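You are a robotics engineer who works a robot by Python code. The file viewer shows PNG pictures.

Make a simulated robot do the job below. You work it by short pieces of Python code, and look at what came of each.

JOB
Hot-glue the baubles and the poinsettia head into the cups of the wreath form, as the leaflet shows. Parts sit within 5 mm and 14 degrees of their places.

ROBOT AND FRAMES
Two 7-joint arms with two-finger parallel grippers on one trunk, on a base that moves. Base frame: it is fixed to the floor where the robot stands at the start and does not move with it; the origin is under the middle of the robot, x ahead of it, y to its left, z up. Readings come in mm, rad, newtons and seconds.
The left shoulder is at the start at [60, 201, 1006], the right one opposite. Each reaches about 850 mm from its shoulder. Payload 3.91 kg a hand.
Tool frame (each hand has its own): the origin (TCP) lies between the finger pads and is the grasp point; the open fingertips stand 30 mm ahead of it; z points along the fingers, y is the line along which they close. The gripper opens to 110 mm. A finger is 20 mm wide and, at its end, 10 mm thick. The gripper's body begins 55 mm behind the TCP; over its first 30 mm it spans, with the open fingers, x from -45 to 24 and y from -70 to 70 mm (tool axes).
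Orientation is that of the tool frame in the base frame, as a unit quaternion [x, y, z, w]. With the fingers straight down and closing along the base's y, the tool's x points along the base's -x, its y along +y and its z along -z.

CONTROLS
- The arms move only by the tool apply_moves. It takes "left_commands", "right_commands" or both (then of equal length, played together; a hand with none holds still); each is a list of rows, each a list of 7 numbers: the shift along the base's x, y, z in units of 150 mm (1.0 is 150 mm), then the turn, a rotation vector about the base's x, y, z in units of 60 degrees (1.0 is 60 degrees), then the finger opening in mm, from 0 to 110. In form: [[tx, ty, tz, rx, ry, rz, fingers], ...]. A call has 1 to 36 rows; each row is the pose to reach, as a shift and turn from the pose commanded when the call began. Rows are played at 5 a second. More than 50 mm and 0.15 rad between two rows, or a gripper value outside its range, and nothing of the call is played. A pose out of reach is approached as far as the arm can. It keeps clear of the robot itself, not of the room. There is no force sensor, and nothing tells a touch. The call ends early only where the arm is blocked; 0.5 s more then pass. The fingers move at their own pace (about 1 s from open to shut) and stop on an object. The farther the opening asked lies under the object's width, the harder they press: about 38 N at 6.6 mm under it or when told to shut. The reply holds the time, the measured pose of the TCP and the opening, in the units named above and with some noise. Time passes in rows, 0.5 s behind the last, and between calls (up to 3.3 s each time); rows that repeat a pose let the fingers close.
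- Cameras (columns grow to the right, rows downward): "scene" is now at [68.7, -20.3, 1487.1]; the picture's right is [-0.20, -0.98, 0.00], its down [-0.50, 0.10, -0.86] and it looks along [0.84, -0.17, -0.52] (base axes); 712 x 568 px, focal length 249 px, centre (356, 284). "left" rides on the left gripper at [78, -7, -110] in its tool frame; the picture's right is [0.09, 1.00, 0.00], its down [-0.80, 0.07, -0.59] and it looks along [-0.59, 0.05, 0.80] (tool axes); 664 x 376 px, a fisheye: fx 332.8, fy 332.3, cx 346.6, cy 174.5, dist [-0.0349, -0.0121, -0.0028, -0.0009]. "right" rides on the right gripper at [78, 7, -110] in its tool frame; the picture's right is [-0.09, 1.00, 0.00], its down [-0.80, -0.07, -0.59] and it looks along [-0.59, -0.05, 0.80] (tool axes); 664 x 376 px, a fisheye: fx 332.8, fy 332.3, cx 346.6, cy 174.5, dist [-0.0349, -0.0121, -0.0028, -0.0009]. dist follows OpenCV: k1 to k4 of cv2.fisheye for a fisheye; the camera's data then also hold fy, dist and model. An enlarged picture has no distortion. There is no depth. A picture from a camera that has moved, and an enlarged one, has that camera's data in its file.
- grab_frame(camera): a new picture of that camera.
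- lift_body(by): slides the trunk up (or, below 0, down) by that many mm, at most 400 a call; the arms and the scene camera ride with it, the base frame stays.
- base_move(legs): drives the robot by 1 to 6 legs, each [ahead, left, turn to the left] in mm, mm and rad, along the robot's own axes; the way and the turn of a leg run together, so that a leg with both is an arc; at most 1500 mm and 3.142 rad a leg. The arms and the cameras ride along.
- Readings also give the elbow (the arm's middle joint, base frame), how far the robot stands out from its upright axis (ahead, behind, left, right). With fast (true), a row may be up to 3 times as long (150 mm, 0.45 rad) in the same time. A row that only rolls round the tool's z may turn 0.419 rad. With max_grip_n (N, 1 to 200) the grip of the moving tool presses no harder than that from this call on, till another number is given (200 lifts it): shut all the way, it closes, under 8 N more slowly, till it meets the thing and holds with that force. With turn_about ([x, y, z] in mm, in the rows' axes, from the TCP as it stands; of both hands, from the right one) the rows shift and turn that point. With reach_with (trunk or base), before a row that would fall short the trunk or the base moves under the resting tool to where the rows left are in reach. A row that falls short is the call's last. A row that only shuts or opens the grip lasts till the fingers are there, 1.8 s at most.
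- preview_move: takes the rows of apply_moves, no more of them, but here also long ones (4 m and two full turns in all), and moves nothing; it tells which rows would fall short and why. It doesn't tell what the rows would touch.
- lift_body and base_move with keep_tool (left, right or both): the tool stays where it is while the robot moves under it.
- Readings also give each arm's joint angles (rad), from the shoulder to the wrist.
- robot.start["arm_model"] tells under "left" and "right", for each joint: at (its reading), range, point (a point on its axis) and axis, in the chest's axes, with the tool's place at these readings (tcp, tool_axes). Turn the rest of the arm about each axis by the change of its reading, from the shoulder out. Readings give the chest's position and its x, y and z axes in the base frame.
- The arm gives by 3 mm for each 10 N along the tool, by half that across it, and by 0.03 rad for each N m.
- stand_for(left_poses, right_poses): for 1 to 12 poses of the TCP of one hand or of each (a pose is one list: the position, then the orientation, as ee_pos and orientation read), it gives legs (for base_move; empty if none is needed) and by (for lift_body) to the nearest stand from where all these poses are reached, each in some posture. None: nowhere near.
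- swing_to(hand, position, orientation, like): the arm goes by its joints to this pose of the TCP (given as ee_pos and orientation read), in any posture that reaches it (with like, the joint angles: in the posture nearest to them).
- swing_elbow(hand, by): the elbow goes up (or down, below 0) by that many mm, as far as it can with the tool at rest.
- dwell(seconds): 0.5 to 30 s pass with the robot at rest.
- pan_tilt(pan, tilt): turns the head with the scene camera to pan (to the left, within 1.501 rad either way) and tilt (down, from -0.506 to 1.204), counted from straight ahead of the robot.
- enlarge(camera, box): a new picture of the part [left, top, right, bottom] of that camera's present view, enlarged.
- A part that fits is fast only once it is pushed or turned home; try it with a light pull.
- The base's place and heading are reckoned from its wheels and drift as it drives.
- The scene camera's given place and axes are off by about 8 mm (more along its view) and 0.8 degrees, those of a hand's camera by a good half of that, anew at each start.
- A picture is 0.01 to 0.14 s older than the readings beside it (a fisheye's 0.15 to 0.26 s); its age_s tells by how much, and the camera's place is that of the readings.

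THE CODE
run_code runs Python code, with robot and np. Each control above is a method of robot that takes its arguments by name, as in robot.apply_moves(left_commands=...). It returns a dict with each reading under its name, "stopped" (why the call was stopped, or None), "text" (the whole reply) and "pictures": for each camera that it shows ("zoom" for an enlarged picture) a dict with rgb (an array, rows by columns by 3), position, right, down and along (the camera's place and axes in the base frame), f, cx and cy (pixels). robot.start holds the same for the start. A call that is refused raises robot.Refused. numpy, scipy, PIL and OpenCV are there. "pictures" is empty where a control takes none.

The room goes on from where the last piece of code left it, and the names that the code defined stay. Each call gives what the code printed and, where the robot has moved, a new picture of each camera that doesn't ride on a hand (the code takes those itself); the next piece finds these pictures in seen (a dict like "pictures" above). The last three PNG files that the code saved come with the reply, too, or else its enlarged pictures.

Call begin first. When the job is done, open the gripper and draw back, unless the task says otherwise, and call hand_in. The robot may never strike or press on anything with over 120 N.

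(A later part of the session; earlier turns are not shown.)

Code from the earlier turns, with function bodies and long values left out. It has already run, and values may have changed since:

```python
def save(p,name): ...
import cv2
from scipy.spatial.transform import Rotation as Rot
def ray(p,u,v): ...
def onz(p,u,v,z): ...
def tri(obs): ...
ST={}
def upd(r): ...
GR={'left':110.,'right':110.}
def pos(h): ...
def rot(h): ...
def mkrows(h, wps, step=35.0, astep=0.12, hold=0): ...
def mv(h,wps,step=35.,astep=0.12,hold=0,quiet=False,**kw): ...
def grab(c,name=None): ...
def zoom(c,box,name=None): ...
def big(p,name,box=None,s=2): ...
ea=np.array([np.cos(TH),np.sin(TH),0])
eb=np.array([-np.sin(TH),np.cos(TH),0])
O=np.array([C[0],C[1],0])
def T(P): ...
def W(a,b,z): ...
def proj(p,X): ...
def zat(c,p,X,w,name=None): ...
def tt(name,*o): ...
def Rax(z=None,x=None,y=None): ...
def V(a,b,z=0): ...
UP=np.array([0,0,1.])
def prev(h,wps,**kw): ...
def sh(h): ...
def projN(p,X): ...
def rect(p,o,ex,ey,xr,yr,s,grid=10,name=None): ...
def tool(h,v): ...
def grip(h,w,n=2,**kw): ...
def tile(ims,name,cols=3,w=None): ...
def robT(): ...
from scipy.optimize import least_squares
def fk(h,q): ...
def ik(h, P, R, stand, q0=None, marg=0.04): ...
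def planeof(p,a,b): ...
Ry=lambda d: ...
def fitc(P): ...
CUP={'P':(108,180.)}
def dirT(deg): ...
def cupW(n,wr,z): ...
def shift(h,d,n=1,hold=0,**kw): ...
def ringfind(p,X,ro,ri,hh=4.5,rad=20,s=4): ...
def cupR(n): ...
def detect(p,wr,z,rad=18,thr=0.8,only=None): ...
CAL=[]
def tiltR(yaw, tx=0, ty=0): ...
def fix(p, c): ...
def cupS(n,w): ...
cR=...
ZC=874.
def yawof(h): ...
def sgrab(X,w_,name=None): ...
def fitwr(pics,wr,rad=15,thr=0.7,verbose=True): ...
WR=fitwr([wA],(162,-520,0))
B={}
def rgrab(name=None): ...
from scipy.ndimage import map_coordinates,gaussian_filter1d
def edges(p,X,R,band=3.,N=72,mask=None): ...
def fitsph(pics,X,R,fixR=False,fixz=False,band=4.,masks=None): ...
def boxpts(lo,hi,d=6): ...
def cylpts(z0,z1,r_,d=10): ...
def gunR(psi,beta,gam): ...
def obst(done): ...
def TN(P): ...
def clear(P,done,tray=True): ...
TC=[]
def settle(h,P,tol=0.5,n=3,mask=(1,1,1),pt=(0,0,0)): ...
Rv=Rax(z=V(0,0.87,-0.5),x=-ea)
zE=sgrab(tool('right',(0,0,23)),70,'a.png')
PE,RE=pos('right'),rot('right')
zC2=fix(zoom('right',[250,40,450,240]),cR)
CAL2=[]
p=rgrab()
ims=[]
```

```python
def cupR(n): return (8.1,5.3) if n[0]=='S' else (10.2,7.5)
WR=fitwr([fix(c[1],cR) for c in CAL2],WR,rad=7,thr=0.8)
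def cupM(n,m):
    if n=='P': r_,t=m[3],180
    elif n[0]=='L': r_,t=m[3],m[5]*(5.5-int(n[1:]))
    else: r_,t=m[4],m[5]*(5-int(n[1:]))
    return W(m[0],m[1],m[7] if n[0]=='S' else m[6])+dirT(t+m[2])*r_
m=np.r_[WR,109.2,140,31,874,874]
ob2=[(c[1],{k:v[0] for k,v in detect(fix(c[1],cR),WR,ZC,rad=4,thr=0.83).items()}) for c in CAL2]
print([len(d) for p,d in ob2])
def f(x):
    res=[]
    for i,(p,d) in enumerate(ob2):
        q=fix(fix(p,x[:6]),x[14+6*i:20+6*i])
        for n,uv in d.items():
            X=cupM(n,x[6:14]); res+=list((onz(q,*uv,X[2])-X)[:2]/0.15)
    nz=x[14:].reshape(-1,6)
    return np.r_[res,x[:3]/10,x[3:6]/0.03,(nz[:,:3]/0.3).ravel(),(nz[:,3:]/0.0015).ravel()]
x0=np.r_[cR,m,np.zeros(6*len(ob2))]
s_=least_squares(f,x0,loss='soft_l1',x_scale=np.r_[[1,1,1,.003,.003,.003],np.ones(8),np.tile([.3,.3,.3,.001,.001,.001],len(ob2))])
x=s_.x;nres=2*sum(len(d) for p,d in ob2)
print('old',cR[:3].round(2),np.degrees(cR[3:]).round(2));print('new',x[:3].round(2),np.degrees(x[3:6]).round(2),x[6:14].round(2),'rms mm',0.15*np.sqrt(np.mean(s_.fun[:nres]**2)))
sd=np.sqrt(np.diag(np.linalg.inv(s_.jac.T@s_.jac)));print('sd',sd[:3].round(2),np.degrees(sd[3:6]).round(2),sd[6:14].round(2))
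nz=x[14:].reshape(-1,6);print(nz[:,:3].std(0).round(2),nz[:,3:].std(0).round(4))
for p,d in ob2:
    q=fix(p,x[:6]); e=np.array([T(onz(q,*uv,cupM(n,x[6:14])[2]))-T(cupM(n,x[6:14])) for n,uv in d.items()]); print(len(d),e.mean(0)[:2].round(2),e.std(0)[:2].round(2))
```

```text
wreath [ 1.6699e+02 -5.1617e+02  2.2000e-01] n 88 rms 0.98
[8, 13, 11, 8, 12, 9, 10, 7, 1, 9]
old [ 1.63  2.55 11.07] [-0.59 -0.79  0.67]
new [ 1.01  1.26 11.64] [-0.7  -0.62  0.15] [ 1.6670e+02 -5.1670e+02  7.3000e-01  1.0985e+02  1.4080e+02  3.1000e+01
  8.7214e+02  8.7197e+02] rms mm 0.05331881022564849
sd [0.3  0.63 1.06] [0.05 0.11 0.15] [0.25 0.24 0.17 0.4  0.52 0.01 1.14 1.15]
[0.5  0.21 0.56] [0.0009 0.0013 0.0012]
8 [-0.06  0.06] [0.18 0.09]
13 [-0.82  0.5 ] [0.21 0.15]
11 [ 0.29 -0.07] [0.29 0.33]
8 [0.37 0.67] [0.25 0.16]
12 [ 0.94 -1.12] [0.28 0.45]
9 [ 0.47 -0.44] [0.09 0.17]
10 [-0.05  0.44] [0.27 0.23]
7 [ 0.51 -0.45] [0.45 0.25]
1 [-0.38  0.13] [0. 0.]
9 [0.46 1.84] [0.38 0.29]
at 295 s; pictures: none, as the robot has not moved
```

```python
cR=x[:6].copy(); 
def meas():
    z=fix(zoom('right',[130,0,530,226]),cR); d=detect(z,x[6:9],872.1,rad=4,thr=0.83,only=['L2','L9','L3','S8'])
    e=np.mean([T(v[2])-T(cupM(n,x[6:14])) for n,v in d.items()],0)
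    return T(z['position']).round(2),z['along'].round(4),e[:2].round(2)
for i in range(4):
    upd(robot.dwell(seconds=0.5)); print(ST['time_s'],ST['right_ee_pos'],*meas())
for d in (UP*20,-UP*20,ea*5,-ea*5,eb*5,-eb*5,-UP*20,UP*20):
    shift('right',d,2,2); print(T(O+d).round(),T(pos('right')).round(1),*meas())
```

```text
295.7 [825.5, -287.6, 977.0] [  44.63 -551.39 1063.43] [ 0.6074  0.4126 -0.6789] [0.52 1.93]
296.2 [825.4, -287.6, 977.0] [  44.63 -551.39 1063.43] [ 0.6074  0.4126 -0.6789] [0.51 1.89]
296.7 [825.5, -287.6, 977.0] [  44.63 -551.39 1063.43] [ 0.6074  0.4126 -0.6789] [0.52 1.91]
297.2 [825.5, -287.6, 977.0] [  44.63 -551.39 1063.43] [ 0.6074  0.4126 -0.6789] [0.52 1.91]
[ 0.  0. 20.] [ 131.2 -559.9  996.5] [  44.67 -554.24 1083.05] [ 0.6088  0.4129 -0.6774] [-0.17 -0.41]
[  0.   0. -20.] [ 130.  -559.4  975.6] [  45.53 -553.8  1063.33] [ 0.6084  0.4116 -0.6786] [ 0.88 -0.17]
[5. 0. 0.] [ 135.7 -559.9  975. ] [  49.93 -554.88 1061.04] [ 0.6086  0.4126 -0.6777] [ 0.28 -0.36]
[-5. -0.  0.] [ 130.2 -560.6  975.2] [  44.38 -553.14 1060.52] [ 0.6074  0.4113 -0.6797] [-1.17  1.16]
[-0.  5.  0.] [ 129.5 -554.9  974.8] [  44.79 -548.82 1061.84] [ 0.6083  0.4132 -0.6776] [0.38 1.34]
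[ 0. -5.  0.] [ 130.  -561.   974.6] [  43.97 -553.81 1061.73] [ 0.6075  0.4131 -0.6785] [-0.66  0.54]
[  0.   0. -20.] [ 130.1 -559.4  955.1] [  44.45 -553.06 1041.62] [ 0.6073  0.4117 -0.6794] [-0.62  0.77]
[ 0.  0. 20.] [ 129.5 -559.7  974.4] [  44.86 -552.86 1062.13] [ 0.607   0.4132 -0.6788] [0.29 1.41]
at 305 s; pictures: scene, 401_zoom.png, 403_zoom.png, 405_zoom.png
```

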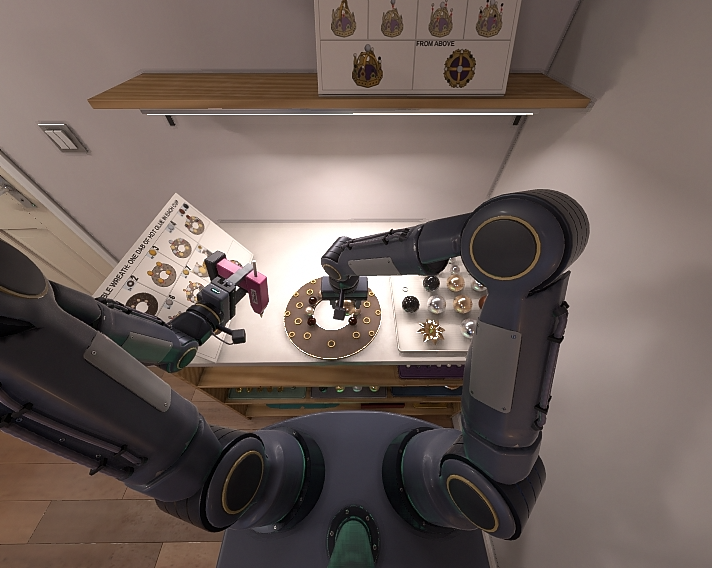

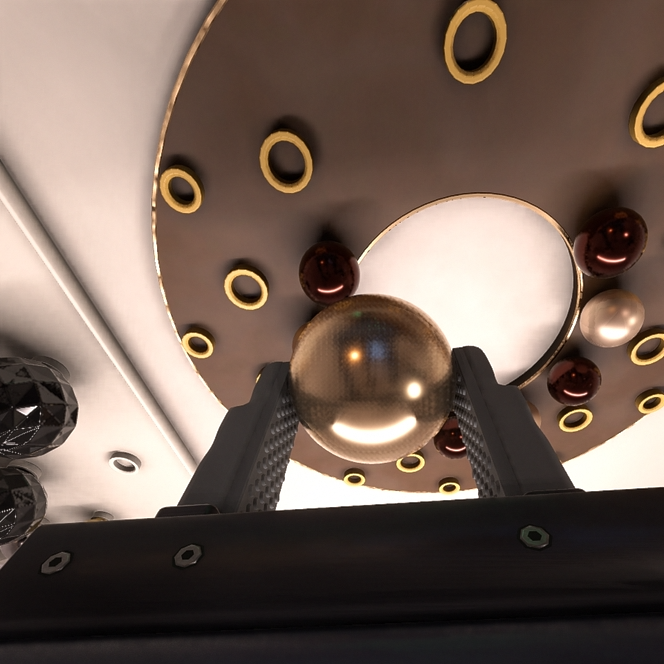

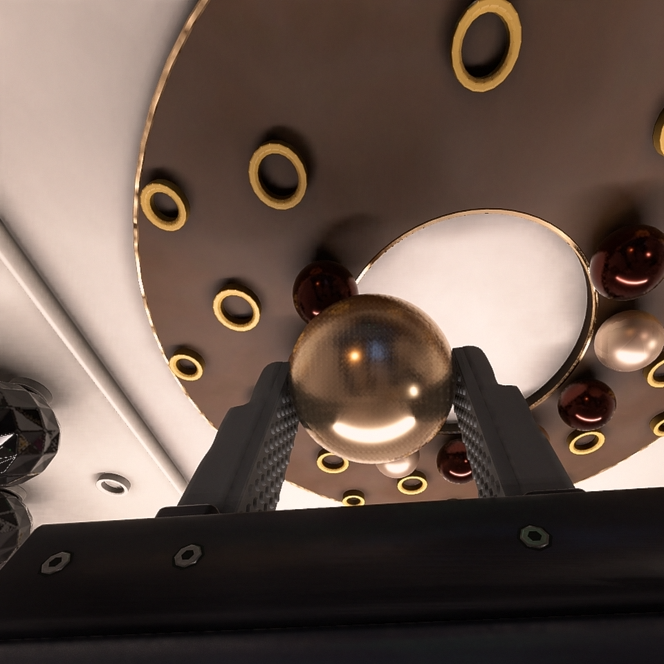

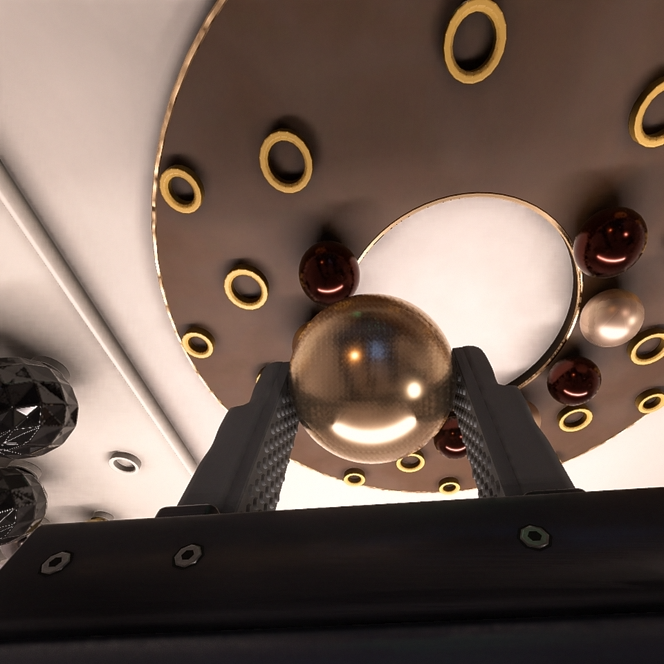

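```python
CMD={h:[pos(h),rot(h)] for h in ('left','right')}; RES={'left':[],'right':[]}
def cpos(h): return CMD[h][0].copy()
def crot(h): return CMD[h][1]
def rows_for(h,wps,step=35.,astep=0.12):
    p0,R0=CMD[h]; p,R,g=p0,R0,GR[h]; rows=[]
    for w_ in wps:
        q=p if w_[0] is None else np.array(w_[0],float); S=R if w_[1] is None else w_[1]; g2=g if (len(w_)<3 or w_[2] is None) else w_[2]
        st=w_[3] if len(w_)>3 else step
        dv=(S*R.inv()).as_rotvec(); assert np.linalg.norm(dv)<2.6,'turn too large'
        n=max(1,int(np.ceil(max(np.linalg.norm(q-p)/st,np.linalg.norm(dv)/astep)-1e-6)))
        for i in range(1,n+1):
            t=i/n; pp=p+(q-p)*t; RR=Rot.from_rotvec(dv*t)*R
            rows.append([float(v) for v in list((pp-p0)/150)+list((RR*R0.inv()).as_rotvec()/(np.pi/3))+[g2]])
        p,R,g=q,S,g2
    return rows,(p,R,g)
class Oops(Exception): pass
def go(L=None,R=None,step=35.,astep=0.12,hold=0,v=False,chk=4.,**kw):
    rw={};end={}
    for h,w_ in (('left',L),('right',R)):
        if w_: rw[h],end[h]=rows_for(h,w_,step,astep)
    n=max(len(r_) for r_ in rw.values())+hold; assert n<=36,n
    r=robot.apply_moves(**{h+'_commands':r_+[r_[-1]]*(n-len(r_)) for h,r_ in rw.items()},**kw); upd(r)
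    bad=None
    for h in rw:
        CMD[h]=[end[h][0],end[h][1]];GR[h]=end[h][2]
        e=np.r_[pos(h)-CMD[h][0],(rot(h)*CMD[h][1].inv()).as_rotvec()];RES[h].append(e)
        if v: sh(h)
        if r.get('stopped') or np.linalg.norm(e[:3])>chk or np.linalg.norm(e[3:])>0.03: bad=(h,e.round(3),r.get('stopped'),r['text'][-400:] if r.get('stopped') else '')
    if bad: raise Oops(str(bad))
    return r
def rebase(h,n=12):
    e=np.mean(RES[h][-n:],0); print(h,'offset',e[:3].round(2),e[3:].round(4),'sd',np.std(RES[h][-n:],0).round(4))
    CMD[h]=[CMD[h][0]+e[:3],Rot.from_rotvec(e[3:])*CMD[h][1]]; RES[h]=[]
def can(h,wps):
    rows,_=rows_for(h,wps,1e3,1.); t=robot.preview_move(**{h+'_commands':rows})['text']
    if 'every row' not in t: print('no reach:',t[:160])
    return 'every row' in t
for i in range(12):
    d=UP*(3 if i%2==0 else -3)
    go(L=[(cpos('left')+d,None)],R=[(cpos('right')+d,None)],hold=1)
rebase('left');rebase('right')
# nominal mounts from the pictures' data
def camM(p):
    M=np.array([p['right'],p['down'],p['along']],float).T;U,_,Vt=np.linalg.svd(M);return U@Vt
ms=[(R_.inv().apply(p['position']-P_),Rot.from_matrix(R_.as_matrix().T@camM(p))) for p,P_,R_ in CAL+[(c[0],c[2],c[3]) for c in CAL2]]
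print(np.mean([m_[0] for m_ in ms],0),np.std([m_[0] for m_ in ms],0))
MR=Rot.concatenate([m_[1] for m_ in ms]).mean();print(MR.as_matrix().round(4))
MOUNT={'right':(np.mean([m_[0] for m_ in ms],0),MR)}
ms=[(R_.inv().apply(c['position']-P_),Rot.from_matrix(R_.as_matrix().T@camM(c))) for P_,R_,_,_,c in TC]
MOUNT['left']=(np.mean([m_[0] for m_ in ms],0),Rot.concatenate([m_[1] for m_ in ms]).mean());print(MOUNT['left'][0])
def tracked(h,p,P=None,R=None):
    P=cpos(h) if P is None else P; R=crot(h) if R is None else R
    q=dict(p);q['position']=P+R.apply(MOUNT[h][0]);q['right'],q['down'],q['along']=(R*MOUNT[h][1]).as_matrix().T;q['P']=P;q['R']=R;return q
CAL3=[]
WIDE=[130,0,530,226]
for P_,o_ in [((200,-560,1000),(-180,0,0)),((150,-500,965),(-150,0,0)),((190,-520,1050),(-100,0,0)),((130,-600,970),(-90,10,10)),((180,-660,1040),(-135,0,15)),((260,-520,975),(-180,0,10)),((180,-520,960),(-220,-12,0)),((170,-620,1000),(-265,0,0)),((170,-560,1060),(-240,10,10)),((130,-560,975),(-180,0,-15)),((230,-700,1000),(-180,0,0)),((290,-820,1000),(-180,0,0)),((200,-880,990),(-180,0,0)),((220,-800,1060),(-180,0,0))]:
    wp=[(W(*P_),tiltR(*o_))]
    if not can('right',wp): continue
    go(R=wp,hold=3); CAL3.append(tracked('right',zoom('right',WIDE)))
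print(np.array(RES['right']).round(3)); sh('right')
big(CAL3[-1],'a.png',s=1)
```

```text
left offset [-0.93  0.77  0.28] [0.0013 0.0006 0.0007] sd [6.762e-01 9.141e-01 7.116e-01 1.000e-03 1.000e-03 8.000e-04]
right offset [0.49 0.34 1.48] [ 0.0014 -0.0002  0.0009] sd [0.7836 0.8351 0.7956 0.0013 0.0017 0.001 ]
[  77.21845038    6.21585952 -109.33623985] [1.23586489 1.20508409 0.79143512]
[[-8.720e-02 -8.010e-01 -5.923e-01]
 [ 9.962e-01 -7.040e-02 -5.140e-02]
 [-5.000e-04 -5.945e-01  8.041e-01]]
[  77.97426922   -7.95968773 -109.17194613]
[[ 9.410e-01 -8.080e-01  1.100e+00  0.000e+00  0.000e+00 -0.000e+00]
 [-6.960e-01 -6.380e-01  6.000e-01 -1.000e-03  2.000e-03  0.000e+00]
 [-7.020e-01  1.885e+00 -1.400e+00  1.000e-03  2.000e-03 -2.000e-03]
 [ 1.430e+00 -2.720e-01  6.000e-01  1.000e-03  6.000e-03 -2.000e-03]
 [-7.330e-01 -1.420e-01 -7.000e-01 -1.000e-03 -2.000e-03 -3.000e-03]
 [ 2.450e-01 -1.780e-01 -4.000e-01  7.000e-03 -2.000e-03 -0.000e+00]
 [-9.080e-01 -3.490e-01 -1.000e+00  3.000e-03  0.000e+00 -1.000e-03]
 [ 1.250e-01 -1.500e-01 -1.200e+00 -8.000e-03 -3.000e-03  1.000e-03]
 [-7.790e-01  1.900e-01 -2.200e+00 -0.000e+00 -5.000e-03 -1.000e-03]
 [ 1.594e+00 -4.600e-02  8.000e-01  3.000e-03  2.000e-03 -3.000e-03]
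 [ 5.360e-01  4.010e-01  9.000e-01  3.000e-03 -1.000e-03 -0.000e+00]
 [ 1.783e+00  4.260e-01 -5.000e-01  3.000e-03 -3.000e-03 -0.000e+00]
 [ 8.280e-01 -1.320e+00 -9.000e-01  3.000e-03 -3.000e-03 -0.000e+00]
 [ 1.369e+00 -4.990e-01 -6.000e-01  3.000e-03 -3.000e-03 -0.000e+00]]
right t 338.6 T [ 220.8 -801.2 1059.4] grip 54.6 elbowT [ -72. -873. 1358.] j [-0.073, 0.532, 0.047, 1.396, -0.389, 1.274, 0.241]
at 339 s; pictures: scene, a.png
```

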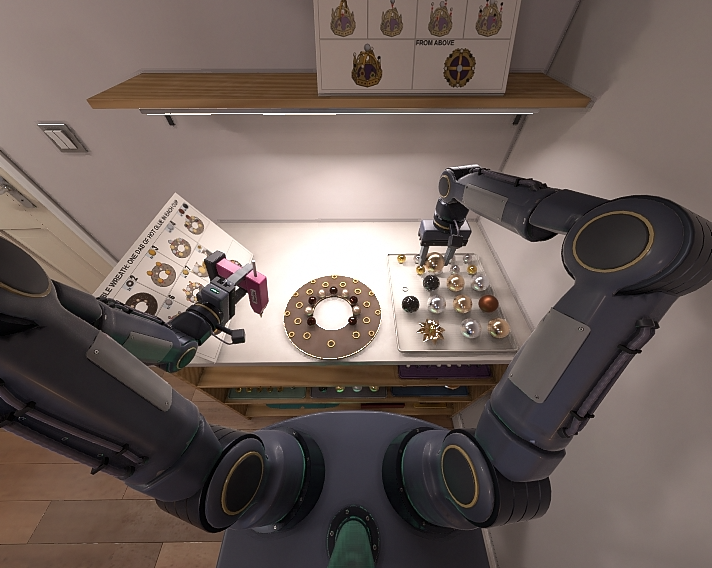

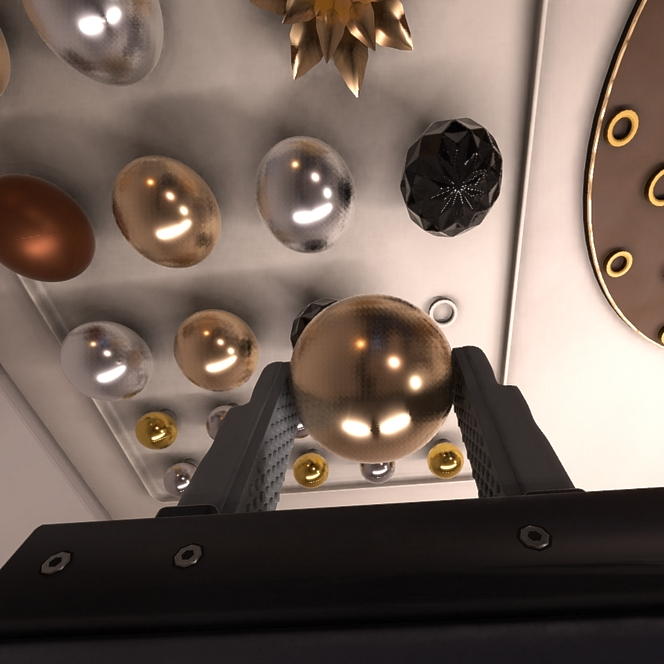

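```python
for n in CUP: CUP[n]=(109.85 if n[0]!='S' else 140.8,CUP[n][1])
WR=x[6:9].copy(); ZC=872.1
RS=np.array(RES['right'])
def variants(k):
    out=[]
    for p,e in zip(CAL3,RS):
        P=p['P']+(e[:3] if k=='C' else 0); R=p['R'] if k=='A' else Rot.from_rotvec(e[3:])*p['R']
        out.append(tracked('right',p,P,R))
    return out
dets=[{k:v[0] for k,v in detect(fix(p,cR),WR,ZC,rad=5,thr=0.83).items()} for p in variants('B')]
print([len(d) for d in dets])
def bundle(pics,dets,sp=0.3,sr=0.0012):
    use=[(p,d) for p,d in zip(pics,dets) if len(d)>=3]
    def f(x):
        res=[]
        for i,(p,d) in enumerate(use):
            nz=x[14+6*i:20+6*i]
            q=fix(tracked('right',p,p['P']+nz[:3],Rot.from_rotvec(nz[3:])*p['R']),x[:6])
            for n,uv in d.items():
                X=cupM(n,x[6:14]); res+=list((onz(q,*uv,X[2])-X)[:2]/0.07)
        nz=x[14:].reshape(-1,6)
        return np.r_[res,x[:3]/10,x[3:6]/0.03,(nz[:,:3]/sp).ravel(),(nz[:,3:]/sr).ravel()]
    x0=np.r_[cR,WR,109.85,140.8,31,ZC,ZC,np.zeros(6*len(use))]
    s_=least_squares(f,x0,x_scale=np.r_[[1,1,1,.003,.003,.003],np.ones(8),np.tile([.3,.3,.3,.001,.001,.001],len(use))],max_nfev=15)
    x=s_.x;nz=x[14:].reshape(-1,6)
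    print(x[:3].round(2),np.degrees(x[3:6]).round(2),x[6:14].round(2),'cost',round(s_.cost),'noise',nz[:,:3].std(0).round(2),nz[:,3:].std(0).round(4))
    return x
np.set_printoptions(suppress=True,linewidth=170)
XS={k:bundle(variants(k),dets) for k in 'ABC'}
```

```text
[7, 13, 11, 8, 3, 9, 9, 8, 10, 5, 7, 0, 0, 2]
[ 1.11 -0.03 11.82] [-0.81 -0.54  0.15] [ 165.79 -515.38    0.92  109.85  140.78   31.01  871.67  871.53] cost 181 noise [0.35 0.56 0.91] [0.0023 0.0009 0.0016]
[ 1.18  0.09 11.63] [-0.7  -0.57  0.02] [ 165.63 -515.38    0.94  110.01  141.01   31.01  871.33  871.18] cost 161 noise [0.42 0.57 0.92] [0.0009 0.001  0.0015]
[1.35 1.48 9.55] [-0.67 -0.47 -0.11] [ 165.3  -515.36    1.11  109.8   140.75   31.01  873.92  873.75] cost 108 noise [0.33 0.5  0.48] [0.0011 0.0008 0.0015]
at 339 s; pictures: none, as the robot has not moved
```

```python
cR=0.5*XS['C'][:6]+0.25*XS['B'][:6]+0.25*cR; ZC=872.7; WR=np.array([165.7,-515.7,0.95])
for n in CUP: CUP[n]=(109.9 if n[0]!='S' else 140.8,CUP[n][1])
CAL3=[tracked('right',p,p['P']+0.6*e[:3],Rot.from_rotvec(e[3:])*p['R']) for p,e in zip(CAL3,RS)]
def circ(p,X,R,sr=3.,rr=1.0,mask=None,N=120):
    # returns refined ray direction, radius at the same distance, score
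    o=p['position'];d=X-o;D=np.linalg.norm(d);d=d/D
    for it,(sr_,stp) in enumerate(((sr,0.25),(0.5,0.05))):
        e1=np.cross(d,p['down']);e1/=np.linalg.norm(e1);e2=np.cross(d,e1)
        th=np.linspace(0,2*np.pi,N,endpoint=False);m_=sr_*1.5+rr+1.2;rs=np.arange(R-m_,R+m_,0.05)
        al=np.arcsin(rs/D)
        dirs=np.cos(al)[None,:,None]*d+np.sin(al)[None,:,None]*(np.cos(th)[:,None,None]*e1+np.sin(th)[:,None,None]*e2)
        u,v=projN(p,o+dirs*D);H,Wd=p['rgb'].shape[:2];im=p['rgb'].astype(float)
        pr=np.stack([map_coordinates(im[...,c],[v,u],order=1) for c in range(3)],-1)
        mmpx=D/p['f']
        g=np.linalg.norm(gaussian_filter1d(pr,max(2.,0.6*mmpx/0.05),axis=1,order=1),axis=2)/0.05*mmpx
        g=g/(g+8.)
        g*=(u>1)&(u<Wd-2)&(v>1)&(v<H-2)
        if mask is not None: g*=mask(u,v)
        xs=np.arange(-sr_,sr_+1e-6,stp);ds=np.arange(-rr,rr+1e-6,stp) if it==0 else np.arange(-min(rr,.3),min(rr,.3)+1e-6,stp)
        DX,DY,DR=np.meshgrid(xs,xs,ds,indexing='ij')
        off=DR[...,None]+DX[...,None]*np.cos(th)+DY[...,None]*np.sin(th)
        j=np.clip(np.round((off+m_)/0.05).astype(int),0,len(rs)-1)
        S=g[np.arange(N),j].mean(-1);k_=np.unravel_index(S.argmax(),S.shape)
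        d=d*D+DX[k_]*e1+DY[k_]*e2;d/=np.linalg.norm(d);R=R+DR[k_]
    return d,R,S.max(),D
def drawc(p,X,R,im=None,col=(0,255,0)):
    im=p['rgb'].copy() if im is None else im
    o=p['position'];d=X-o;D=np.linalg.norm(d);d=d/D;e1=np.cross(d,p['down']);e1/=np.linalg.norm(e1);e2=np.cross(d,e1);al=np.arcsin(R/D)
    for t in np.linspace(0,6.283,36,endpoint=False):
        u,v=proj(p,o+D*(np.cos(al)*d+np.sin(al)*(np.cos(t)*e1+np.sin(t)*e2))); cv2.circle(im,(int(round(u)),int(round(v))),1,col,-1)
    return im
def visible(p,X,R):
    u,v=proj(p,X);r_=R*p['f']/((X-p['position'])@p['along'])*1.25
    return r_<u<664-r_ and r_<v and (v+r_<290 or (v+r_<470 and (u+r_<215 or u-r_>540)) or (v+r_<360 and (u+r_<270 or u-r_>480)))
for n in B:
    if n=='g1': continue
    big_=B[n][1]>20; X=B[n][0]+(V(-2,0.5,2.5) if big_ else V(0,0,0)); obs=[]
    for p in CAL3[-4:]:
        p=fix(p,cR)
        if visible(p,X,B[n][1]): obs.append((p['position'],)+circ(p,X,B[n][1]-0.2,sr=4,rr=1.2))
    if len(obs)>=2:
        A_=sum(np.eye(3)-np.outer(o[1],o[1]) for o in obs);b_=sum((np.eye(3)-np.outer(o[1],o[1]))@o[0] for o in obs);Y=np.linalg.solve(A_,b_)
        print(n,T(Y).round(1),[round(o[2]*np.linalg.norm(Y-o[0])/o[4],2) for o in obs],[round(o[3],2) for o in obs])
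hb=[]
for p in CAL3[:8]:
    p=fix(p,cR);X=p['P']+p['R'].apply([2,0,20]);d,R,sc,D=circ(p,X,27.6,sr=2.5,rr=1.)
    hb.append(np.r_[p['R'].inv().apply(p['position']+d*D*27.5/R-p['P']),p['R'].inv().apply(p['position']+d*D*28/R-p['P']),sc])
print(np.array(hb).round(2))
```

```text
k2 [ 174.5 -754.7  896.7] [np.float64(26.97), np.float64(26.96)] [np.float64(0.84), np.float64(0.87)]
y4 [ 327.2 -990.2  888.7] [np.float64(15.43), np.float64(15.44)] [np.float64(0.8), np.float64(0.81)]
[[ 3.39 -0.44 21.61  2.18 -0.57 23.85  0.72]
 [ 4.86  0.02 19.57  3.67 -0.11 21.77  0.75]
 [ 4.9   0.07 19.59  3.71 -0.05 21.79  0.75]
 [ 3.79 -0.34 20.96  2.59 -0.47 23.19  0.75]
 [ 4.86  0.02 19.57  3.67 -0.11 21.77  0.73]
 [ 4.94  0.07 19.62  3.76 -0.05 21.82  0.75]
 [ 4.78  0.01 19.81  3.6  -0.12 22.02  0.77]
 [ 4.74  0.1  20.08  3.56 -0.02 22.29  0.72]]
at 339 s; pictures: none, as the robot has not moved
```

```python
def pnp(p,wr=None,only=None,rad=5,thr=0.83,rot_prior=0.002,pos_prior=1.5):
    wr=WR if wr is None else wr
    d=detect(p,wr,ZC,rad=rad,thr=thr,only=only)
    if not d: return p,0
    def f(x):
        q=fix(p,x); return np.r_[np.concatenate([(onz(q,*v[0],ZC)-cupW(n,wr,ZC))[:2] for n,v in d.items()])/0.1,x[:3]/pos_prior,x[3:]/rot_prior]
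    s_=least_squares(f,np.zeros(6),x_scale=[1,1,1,.003,.003,.003],loss='soft_l1',f_scale=2.)
    return fix(p,s_.x),len(d)
PN=[pnp(fix(p,cR)) for p in CAL3]
def multi(pics,X,R,sr=3,rr=1.2,vis=True):
    obs=[(p['position'],)+circ(p,X,R,sr=sr,rr=rr) for p in pics if (not vis or visible(p,X,R))]
    if len(obs)<2: return None
    A_=sum(np.eye(3)-np.outer(o[1],o[1]) for o in obs);b_=sum((np.eye(3)-np.outer(o[1],o[1]))@o[0] for o in obs);Y=np.linalg.solve(A_,b_)
    return Y,np.array([o[2]*np.linalg.norm(Y-o[0])/o[4] for o in obs]),np.array([np.linalg.norm(np.cross(Y-o[0],o[1])) for o in obs])
for i in (0,2,6,8):
    X=W(WR[0],WR[1],881)+dirT(WR[2]+124-31*i)*74
    for it in range(2):
        o_=multi([p for p,k_ in PN if k_>=5],X,13,sr=3); 
        if o_: X=o_[0]
    if o_: print(i,round(np.linalg.norm(T(X)[:2]-WR[:2]),1),X[2].round(1),o_[1].round(1),o_[2].round(1))
def ringgrey(p,X,ro,ri,rad=6,s=6):
    half=rad+ro+4
    im=rect(p,X,-eb,ea,(-half,half),(-half,half),s,grid=0).astype(np.float32).mean(2)
    im=im-cv2.GaussianBlur(im,(0,0),3*s)
    n=int((ro+2)*s); yy,xx=np.mgrid[-n:n+1,-n:n+1]/s;r_=np.hypot(xx,yy)
    t=(np.clip((ro-r_)*3+.5,0,1)*np.clip((r_-ri)*3+.5,0,1)).astype(np.float32)
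    m=cv2.matchTemplate(im,t,cv2.TM_CCOEFF_NORMED);_,mx,_,(i,j)=cv2.minMaxLoc(m)
    return X+(-half+(i+n)/s)*(-eb)+(half-(j+n)/s)*ea,mx
o_=[]
for k_ in (0,4,10,11,13):
    p=PN[k_][0];X=W(259.5,-755,868.5)
    if visible(p,X,10):
        Q,sc=ringgrey(p,X,10.2,7.5);print(k_,PN[k_][1],T(Q).round(1),round(sc,2));o_.append((p,*proj(p,Q)))
X,e=tri(o_);print('seat',T(X).round(1),e)
```

```text
0 74.0 880.6 [13.9 13.8 13.8 14. ] [0.1 0.1 0.1 0.2]
2 73.7 880.7 [13.9 13.8 13.8 13.9 13.9] [0.  0.1 0.2 0.2 0.1]
6 73.9 880.4 [13.8 13.7 13.8 13.9 13.7] [0.1 0.2 0.  0.2 0.1]
8 74.0 879.9 [13.8 13.9 13.5 14.  13.8] [0.2 0.1 0.2 0.2 0.2]
0 7 [ 258.2 -753.8  868.5] 0.66
4 3 [ 258.5 -754.   868.5] 0.62
11 0 [ 257.9 -753.6  868.5] 0.63
seat [ 258.1 -753.7  868.8] [0.2, 0.3, 0.3]
at 339 s; pictures: none, as the robot has not moved
```

```python
R180=tiltR(-180)
def rz(box=WIDE):
    z=zoom('right',box)
    # blend: orientation from the picture's own data, position half from command
    Rm=Rot.from_matrix(camM(z))*MOUNT['right'][1].inv()
    Pm=0.5*(z['position']-Rm.apply(MOUNT['right'][0]))+0.5*pos('right')
    return fix(tracked('right',z,0.6*Pm+0.4*cpos('right'),Rm),cR)
def intool(p,X): return p['R'].inv().apply(X-p['P'])
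def ballin(p,R,guess=(0,0,23),sr=3.):
    X=p['P']+p['R'].apply(guess);d,R2,sc,D=circ(p,X,R,sr=sr,rr=1.0); return intool(p,p['position']+d*D*R/R2),sc
P0=W(263.6,-758.2,918.3)
go(R=[(P0+UP*60,R180),(P0+UP*9,R180,None,15)],hold=1,v=True)
b0=ballin(rz(),27.5,(4,0,20));print(b0)
go(R=[(P0+UP*0.5,R180,None,2.)],hold=1,v=True)
p=rz();print(ballin(p,27.5,(4,0,20)));ims=[p]
print(grip('right',70,2))
p=rz();print(ballin(p,27.5,(4,3,20),sr=4));ims.append(p)
tile([i['rgb'][200:520,200:560] for i in ims],'a.png',2)
```

```text
right t 340.4 T [ 265.6 -759.9  927.1] grip 54.6 elbowT [  10. -845. 1297.] j [-0.077, 0.845, 0.012, 1.346, -0.424, 1.021, 0.323]
(array([ 4.88478837,  0.03384582, 19.62561818]), np.float64(0.7478891205152329))
right t 341.8 T [ 264.  -758.3  918. ] grip 54.6 elbowT [  11. -842. 1287.] j [-0.072, 0.857, 0.01, 1.351, -0.426, 1.0, 0.323]
(array([ 4.81053224,  0.02544653, 19.86865288]), np.float64(0.7396934976088455))
69.4
(array([ 6.6179557 ,  5.03880781, 19.75086953]), np.float64(0.8111925306456713))
at 343 s; pictures: scene, a.png
```

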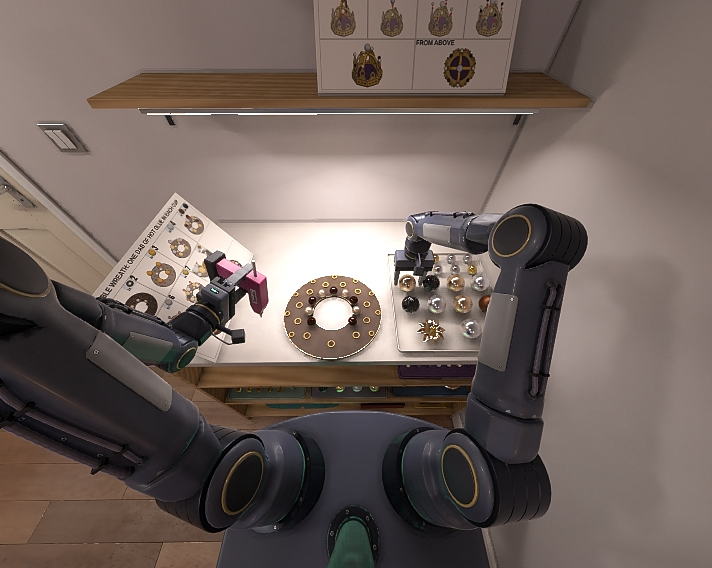

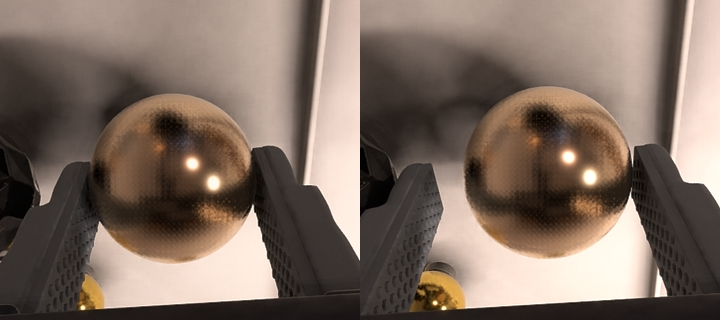

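```python
Xg=W(257.6,-753.5,898)
go(R=[(Xg+UP*23,R180,80,5)],hold=2)
vs=[rz()]
for d in (V(0,0,45),V(0,0,100),V(-50,0,70),V(45,0,90),V(0,50,70),V(0,-50,70),V(0,0,70)):
    go(R=[(Xg+UP*23+d,R180)],hold=2); vs.append(rz())
X=Xg
for it in range(2): X,Rs_,e=multi(vs,X,27.6,vis=False)
print(T(X).round(2),Rs_.round(2),e.round(2))
tile([drawc(p,X,Rs_.mean()) for p in vs],'a.png',4,w=330)
```

```text
[ 258.84 -754.58  897.39] [27.72 27.51 27.46 27.61 27.71 27.51 27.81 27.56] [0.57 0.91 0.77 0.66 0.32 1.09 1.09 0.47]
at 352 s; pictures: scene, a.png
```

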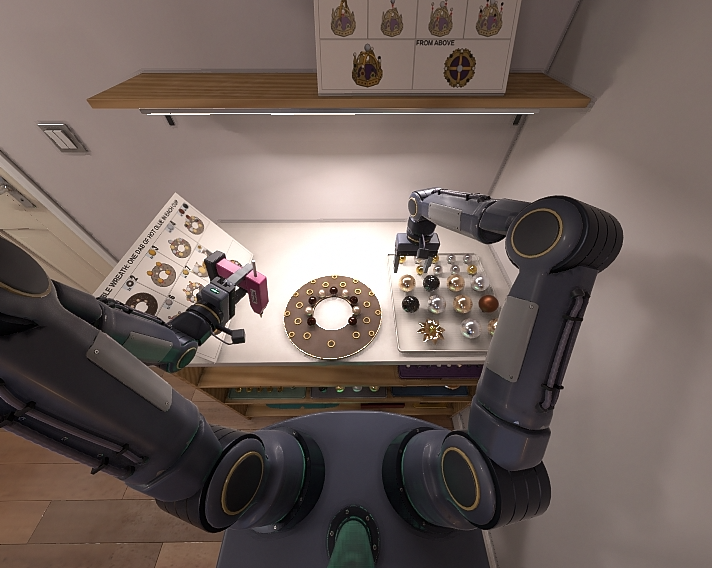

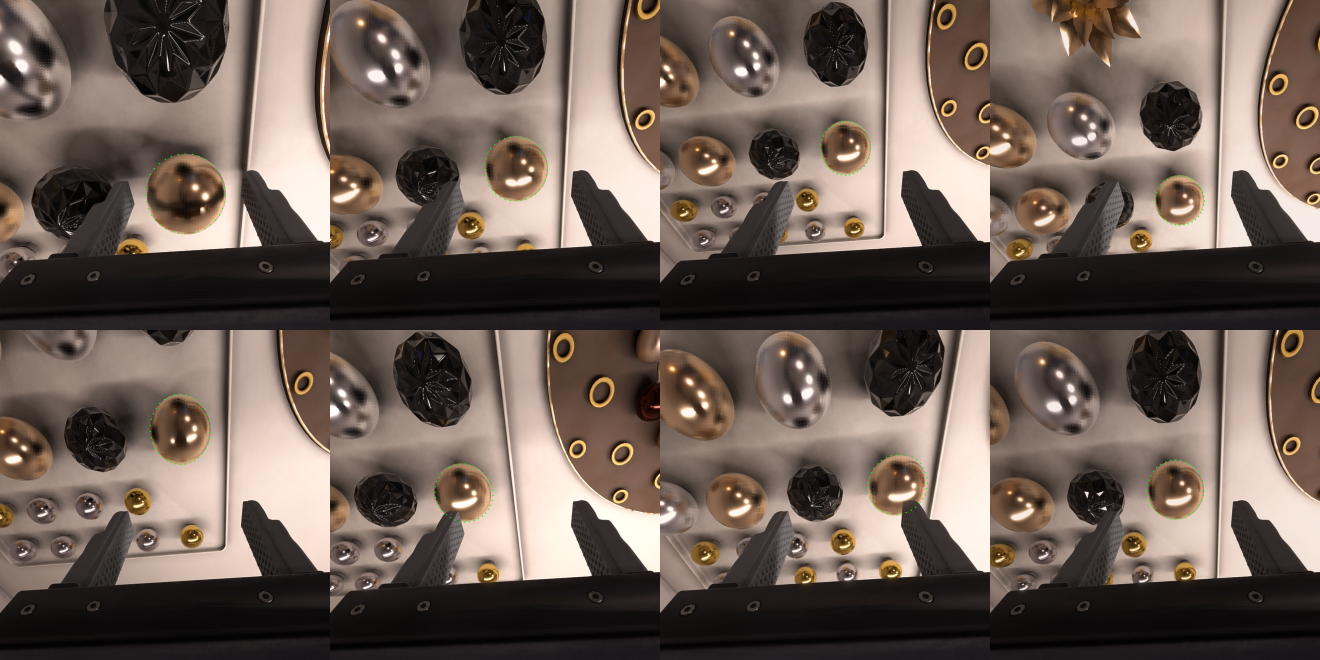

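```python
RBALL={'g':27.6,'s':27.6,'c':27.6,'k':27.0,'y':15.6,'w':15.6}
ZTRAY={'g':897.6,'s':897.6,'c':897.6,'k':897.2,'y':886.5,'w':886.5}
for n in B: B[n][0]=B[n][0]+V(-3.2,3.5+3.5*(-757-T(B[n][0])[1])/243); B[n][0][2]=ZTRAY[n[0]]; B[n][1]=RBALL[n[0]]
def onplane(o,d,z): return o+d*(z-o[2])/d[2]
def pick(n,Rp=None,depth=23.,op=None,force=15,lift=100,verbose=True):
    Rp=R180 if Rp is None else Rp; X,R=B[n]; op=op or 2*R+13; ax=Rp.apply([0,0,1])
    go(R=[(X-ax*(depth+65),Rp,op)],hold=2)
    p=rz();d,R2,sc,D=circ(p,X,R,sr=5,rr=1.);X2=onplane(p['position'],d,X[2]);ims=[drawc(p,X2,R)]
    if verbose: print(n,'hover',T(X2).round(1),'moved',T(O+X2-X)[:2].round(1),'R',round(R2,2),'score',round(sc,2))
    assert np.linalg.norm(X2-X)<6.5 and sc>0.5
    G=X2-ax*depth
    go(R=[(G-ax*40,Rp,None,25),(G,Rp,None,14)],hold=2)
    for it in range(3):
        p=rz();b,sc=ballin(p,R,(0,0,depth),sr=2.5)
        # along x trust the ray at the known height more than the apparent size
        o=intool(p,p['position']);b2=o+(b-o)*(depth-o[2])/(b[2]-o[2]);e=np.array([0.5*(b[0]+b2[0]),b[1],0])
        if verbose: print('  at grasp',b.round(2),b2.round(2),round(sc,2))
        if abs(e[1])<0.3 and abs(e[0])<0.7: break
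        go(R=[(cpos('right')+Rp.apply(e),Rp)],hold=1)
    bpre=b; w_=grip('right',0,1,max_grip_n=force)
    p=rz();b,sc=ballin(p,R,(0,0,depth),sr=2.5);ims.append(drawc(p,p['P']+p['R'].apply(b),R))
    Gc=cpos('right')
    go(R=[(Gc+UP*10,Rp,None,5),(Gc+UP*lift,Rp,None,30)],hold=2)
    p=rz();b2,sc=ballin(p,R,b,sr=2.5);ims.append(drawc(p,p['P']+p['R'].apply(b2),R))
    if verbose: print('  closed',w_,b.round(2),'lifted',b2.round(2),round(sc,2))
    assert abs(w_-2*R)<3.5
    return dict(n=n,b=b2,bpre=bpre,R=R,Rp=Rp,G=Gc,ims=ims,p=p)
B['g1'][0]=W(258.5,-754.2,897.6)
H=pick('g1');p=H['p']
Q,sc=ringgrey(p,W(258,-754,868.8),10.2,7.5);print('seat',T(Q).round(2),sc,'ball',T(p['P']+p['R'].apply(H['b'])).round(2),'neck',T(p['P']+p['R'].apply(H['b']+[0,0,34])).round(2))
tile(H['ims'],'a.png',3,w=400)
```

```text
g1 hover [ 258.6 -754.1  897.6] moved [0.1 0.1] R 27.5 score 0.77
  at grasp [ 0.45 -0.76 22.32] [ 0.07 -0.8  23.  ] 0.84
  at grasp [ 0.38 -0.36 22.6 ] [ 0.15 -0.39 23.  ] 0.84
  at grasp [ 0.2   0.12 22.82] [ 0.11  0.11 23.  ] 0.84
  closed 54.5 [ 0.51 -0.   22.1 ] lifted [ 0.41  0.09 22.06] 0.77
seat [ 259.03 -754.3   868.8 ] 0.6243138313293457 ball [ 259.16 -754.03  998.3 ] neck [ 259.13 -754.1   964.31]
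at 359 s; pictures: scene, a.png
```

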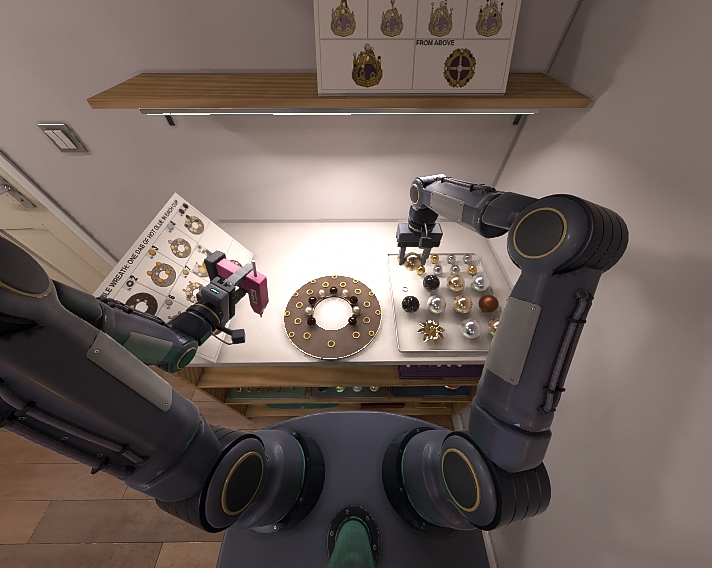

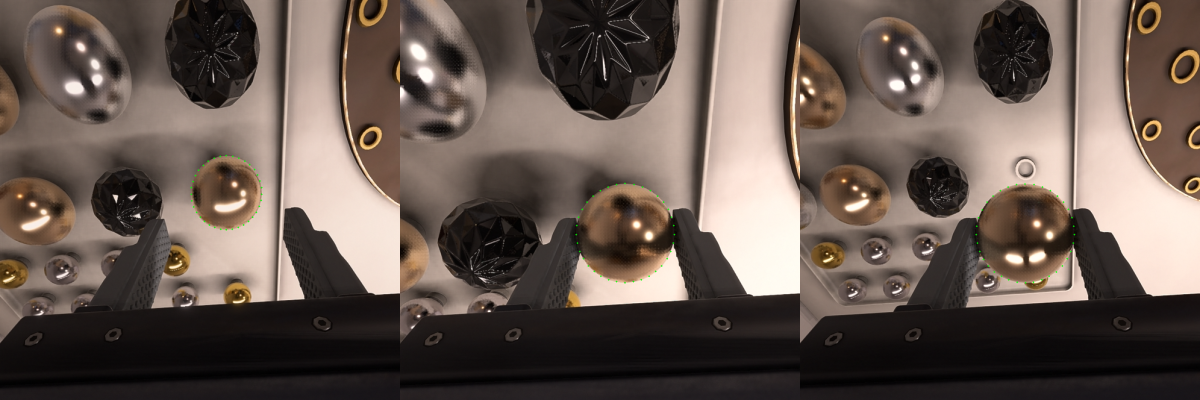

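```python
ZW={'L':901.5,'S':890.4}
def placeR(n):
    th=CUP[n][1]+WR[2]
    if n[0]=='S': y=th if 90<=th%360<=270 else th+180
    else: y=th+90 if 90<=(th+90)%360<=270 else th-90
    return tiltR(y%360)
def neckxy(p,H,Rq):
    # the neck's axis in the hand is what was 'down' at the pick
    dn=H['Rp'].inv().apply(-UP); return p['P']+p['R'].apply(H['b']+dn*(H['R']+4))
def aim(H,n,Rq,h=100,verbose=True):
    X=cupW(n,WR,ZW[n[0]]); G=X-Rq.apply(H['b'])
    p=rz(); d=detect(p,WR,ZC,rad=5,thr=0.75)
    nk=neckxy(p,H,Rq); 
    if verbose: print('  seen',{k:T(O+v[2]-cupW(k,WR,ZC))[:2].round(1).tolist() for k,v in d.items()})
    return p,d,nk
n='L1';Rq=placeR(n);G=cupW(n,WR,ZW['L'])-Rq.apply(H['b'])
go(R=[(G+UP*100,Rq)],hold=2,v=True)
p,d,nk=aim(H,n,Rq);e=(d[n][2]-nk)*[1,1,0];print('corr',T(O+e).round(2))
G=G+e
ims=[p]
for h in (50,10,5,2.5,0,-1.5):
    go(R=[(G+UP*h,Rq,None,14 if h>8 else 2.5)],hold=2)
    p=rz();q,k_=pnp(p);b,sc=ballin(p,27.6,H['b'],sr=2.5)
    Xb=q['position']+camM(q)@(camM(p).T@(p['P']+p['R'].apply(b)-p['position']))
    print(h,'lag',RES['right'][-1][:3].round(1),'b',b.round(2),'ball rel cup',T(O+Xb-cupW(n,WR,0)).round(2),k_)
ims.append(p);tile(ims,'a.png',2,w=500)
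```

```text
right t 361.5 T [  82.9 -443.4 1022.5] grip 54.5 elbowT [ -38. -712. 1340.] j [-0.658, 0.864, 0.305, 1.422, -0.478, 1.204, 0.26]
  seen {'P': [-1.4, -0.2], 'L1': [-1.6, -0.2], 'L5': [-1.9, -0.0], 'L6': [-1.7, 0.1], 'L7': [-1.7, 0.5], 'L9': [-1.4, 0.1], 'L10': [-1.3, -0.1], 'S5': [-2.1, 0.0]}
corr [-2.39 -1.2   0.  ]
50 lag [1.5 0.9 0.3] b [ 0.59  0.01 21.86] ball rel cup [ -1.23  -1.84 951.62] 4
10 lag [ 0.2 -0.2  0.3] b [ 0.25 -0.02 22.25] ball rel cup [ -1.16  -2.41 911.46] 1
5 lag [ 0.5  0.  -0.1] b [ 0.38 -0.01 22.03] ball rel cup [ -1.72  -1.43 907.24] 2
2.5 lag [0.4 1.  0.6] b [ 0.38 -0.01 22.03] ball rel cup [ -1.61  -1.62 905.3 ] 2
0 lag [0.3 0.4 0.9] b [ 0.34 -0.07 22.01] ball rel cup [ -1.24  -1.87 902.22] 1
-1.5 lag [0.3 0.4 2.3] b [ 0.34 -0.07 22.01] ball rel cup [ -1.15  -1.92 901.61] 1
at 367 s; pictures: scene, a.png
```

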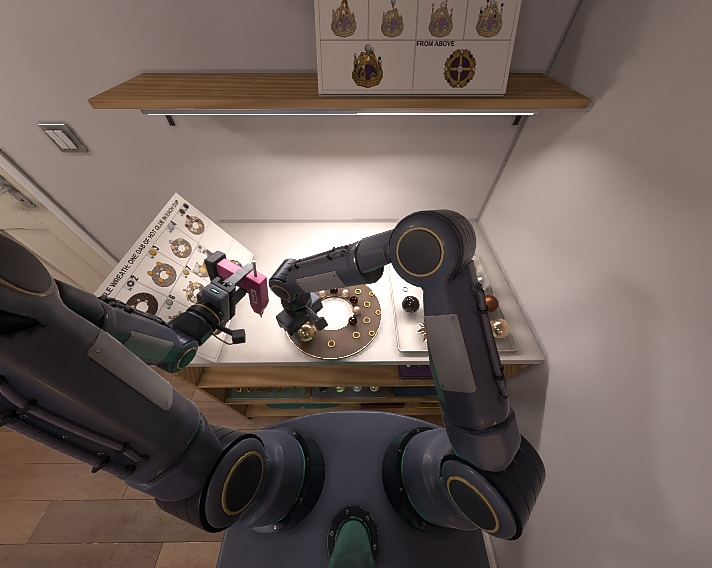

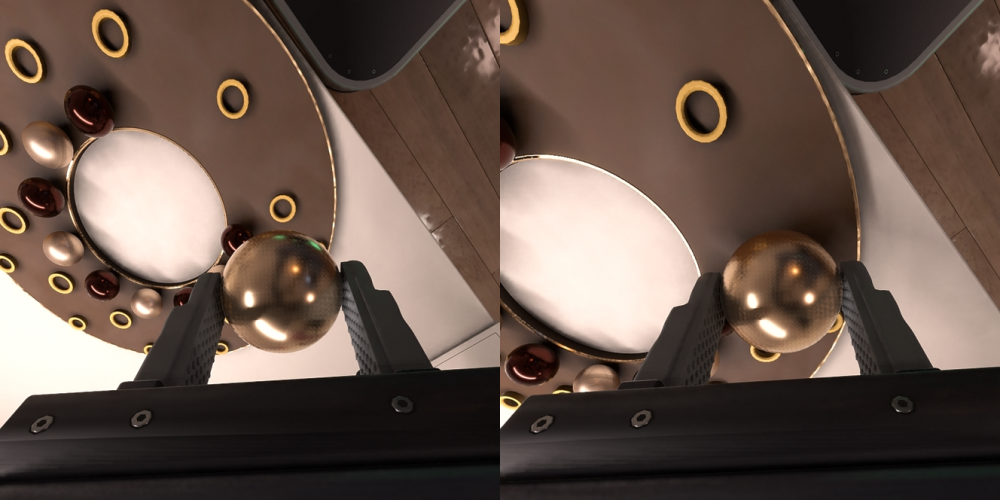

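```python
def relcup(H,n,box=WIDE,**kw):
    p=rz(box);q,k_=pnp(p,**kw)
    Xb=q['position']+camM(q)@(camM(p).T@(neckxy(p,H,None)-p['position']))
    return T(O+Xb-cupW(n,WR,0)),k_,p,q
for h in (10,30,50,70,100,140,100,70,50,30,10):
    go(R=[(G+UP*h,Rq,None,14)],hold=2)
    e,k_,p,q=relcup(H,n);e2,k2,p2,q2=relcup(H,n,[0,0,664,376])
    print(h,'lag',T(O+RES['right'][-1][:3]).round(1),RES['right'][-1][3:].round(3),'neck rel cup',(e-[0,0,h]).round(2),k_,'|',(e2-[0,0,h]).round(2),k2)
save(p2,'a.png');print(p2['f'],p2['rgb'].shape)
```

```text
10 lag [-0.1 -0.3 -0.2] [ 0.004  0.004 -0.001] neck rel cup [ -3.05  -0.62 870.34] 2 | [ -2.96  -0.5  869.95] 5
30 lag [-1.   0.1  0.6] [ 0.004  0.004 -0.001] neck rel cup [ -1.74  -0.72 870.75] 4 | [ -1.84  -0.46 870.53] 6
50 lag [1.  0.1 0.6] [ 0.004  0.004 -0.001] neck rel cup [ -2.16  -0.48 869.68] 4 | [ -2.02  -0.26 869.21] 7
70 lag [0.9 0.5 0.4] [ 0.004  0.004 -0.001] neck rel cup [ -1.94  -0.98 870.07] 5 | [ -1.83  -0.66 869.58] 7
100 lag [ 0.4 -0.7 -0.3] [ 0.004  0.004 -0.001] neck rel cup [ -2.18  -1.61 870.11] 8 | [ -2.    -1.09 869.3 ] 8
140 lag [0.  0.2 0.2] [ 0.004  0.004 -0.001] neck rel cup [ -1.9   -1.02 870.17] 10 | [ -1.74  -0.57 869.56] 8
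100 lag [ 0.  -0.5 -0.8] [ 0.004  0.001 -0.001] neck rel cup [ -1.87  -1.45 870.13] 8 | [ -1.68  -0.95 869.33] 8
70 lag [ 0.6 -0.7 -0.4] [ 0.004  0.001 -0.001] neck rel cup [ -0.75  -1.33 869.28] 5 | [ -0.59  -1.03 868.91] 7
50 lag [ 1.  -1.3  0.1] [ 0.004  0.001 -0.001] neck rel cup [ -1.39  -1.67 869.99] 4 | [ -1.27  -1.43 869.77] 7
30 lag [2.4 1.1 0.6] [ 0.004  0.004 -0.001] neck rel cup [ -0.88  -1.   869.74] 3 | [ -1.05  -0.73 869.57] 6
10 lag [-0.3  0.7 -0.3] [ 0.004  0.004 -0.001] neck rel cup [ -1.21  -1.6  870.  ] 1 | [ -1.26  -1.43 870.14] 5
154.8 (664, 664, 3)
at 378 s; pictures: scene, a.png
```

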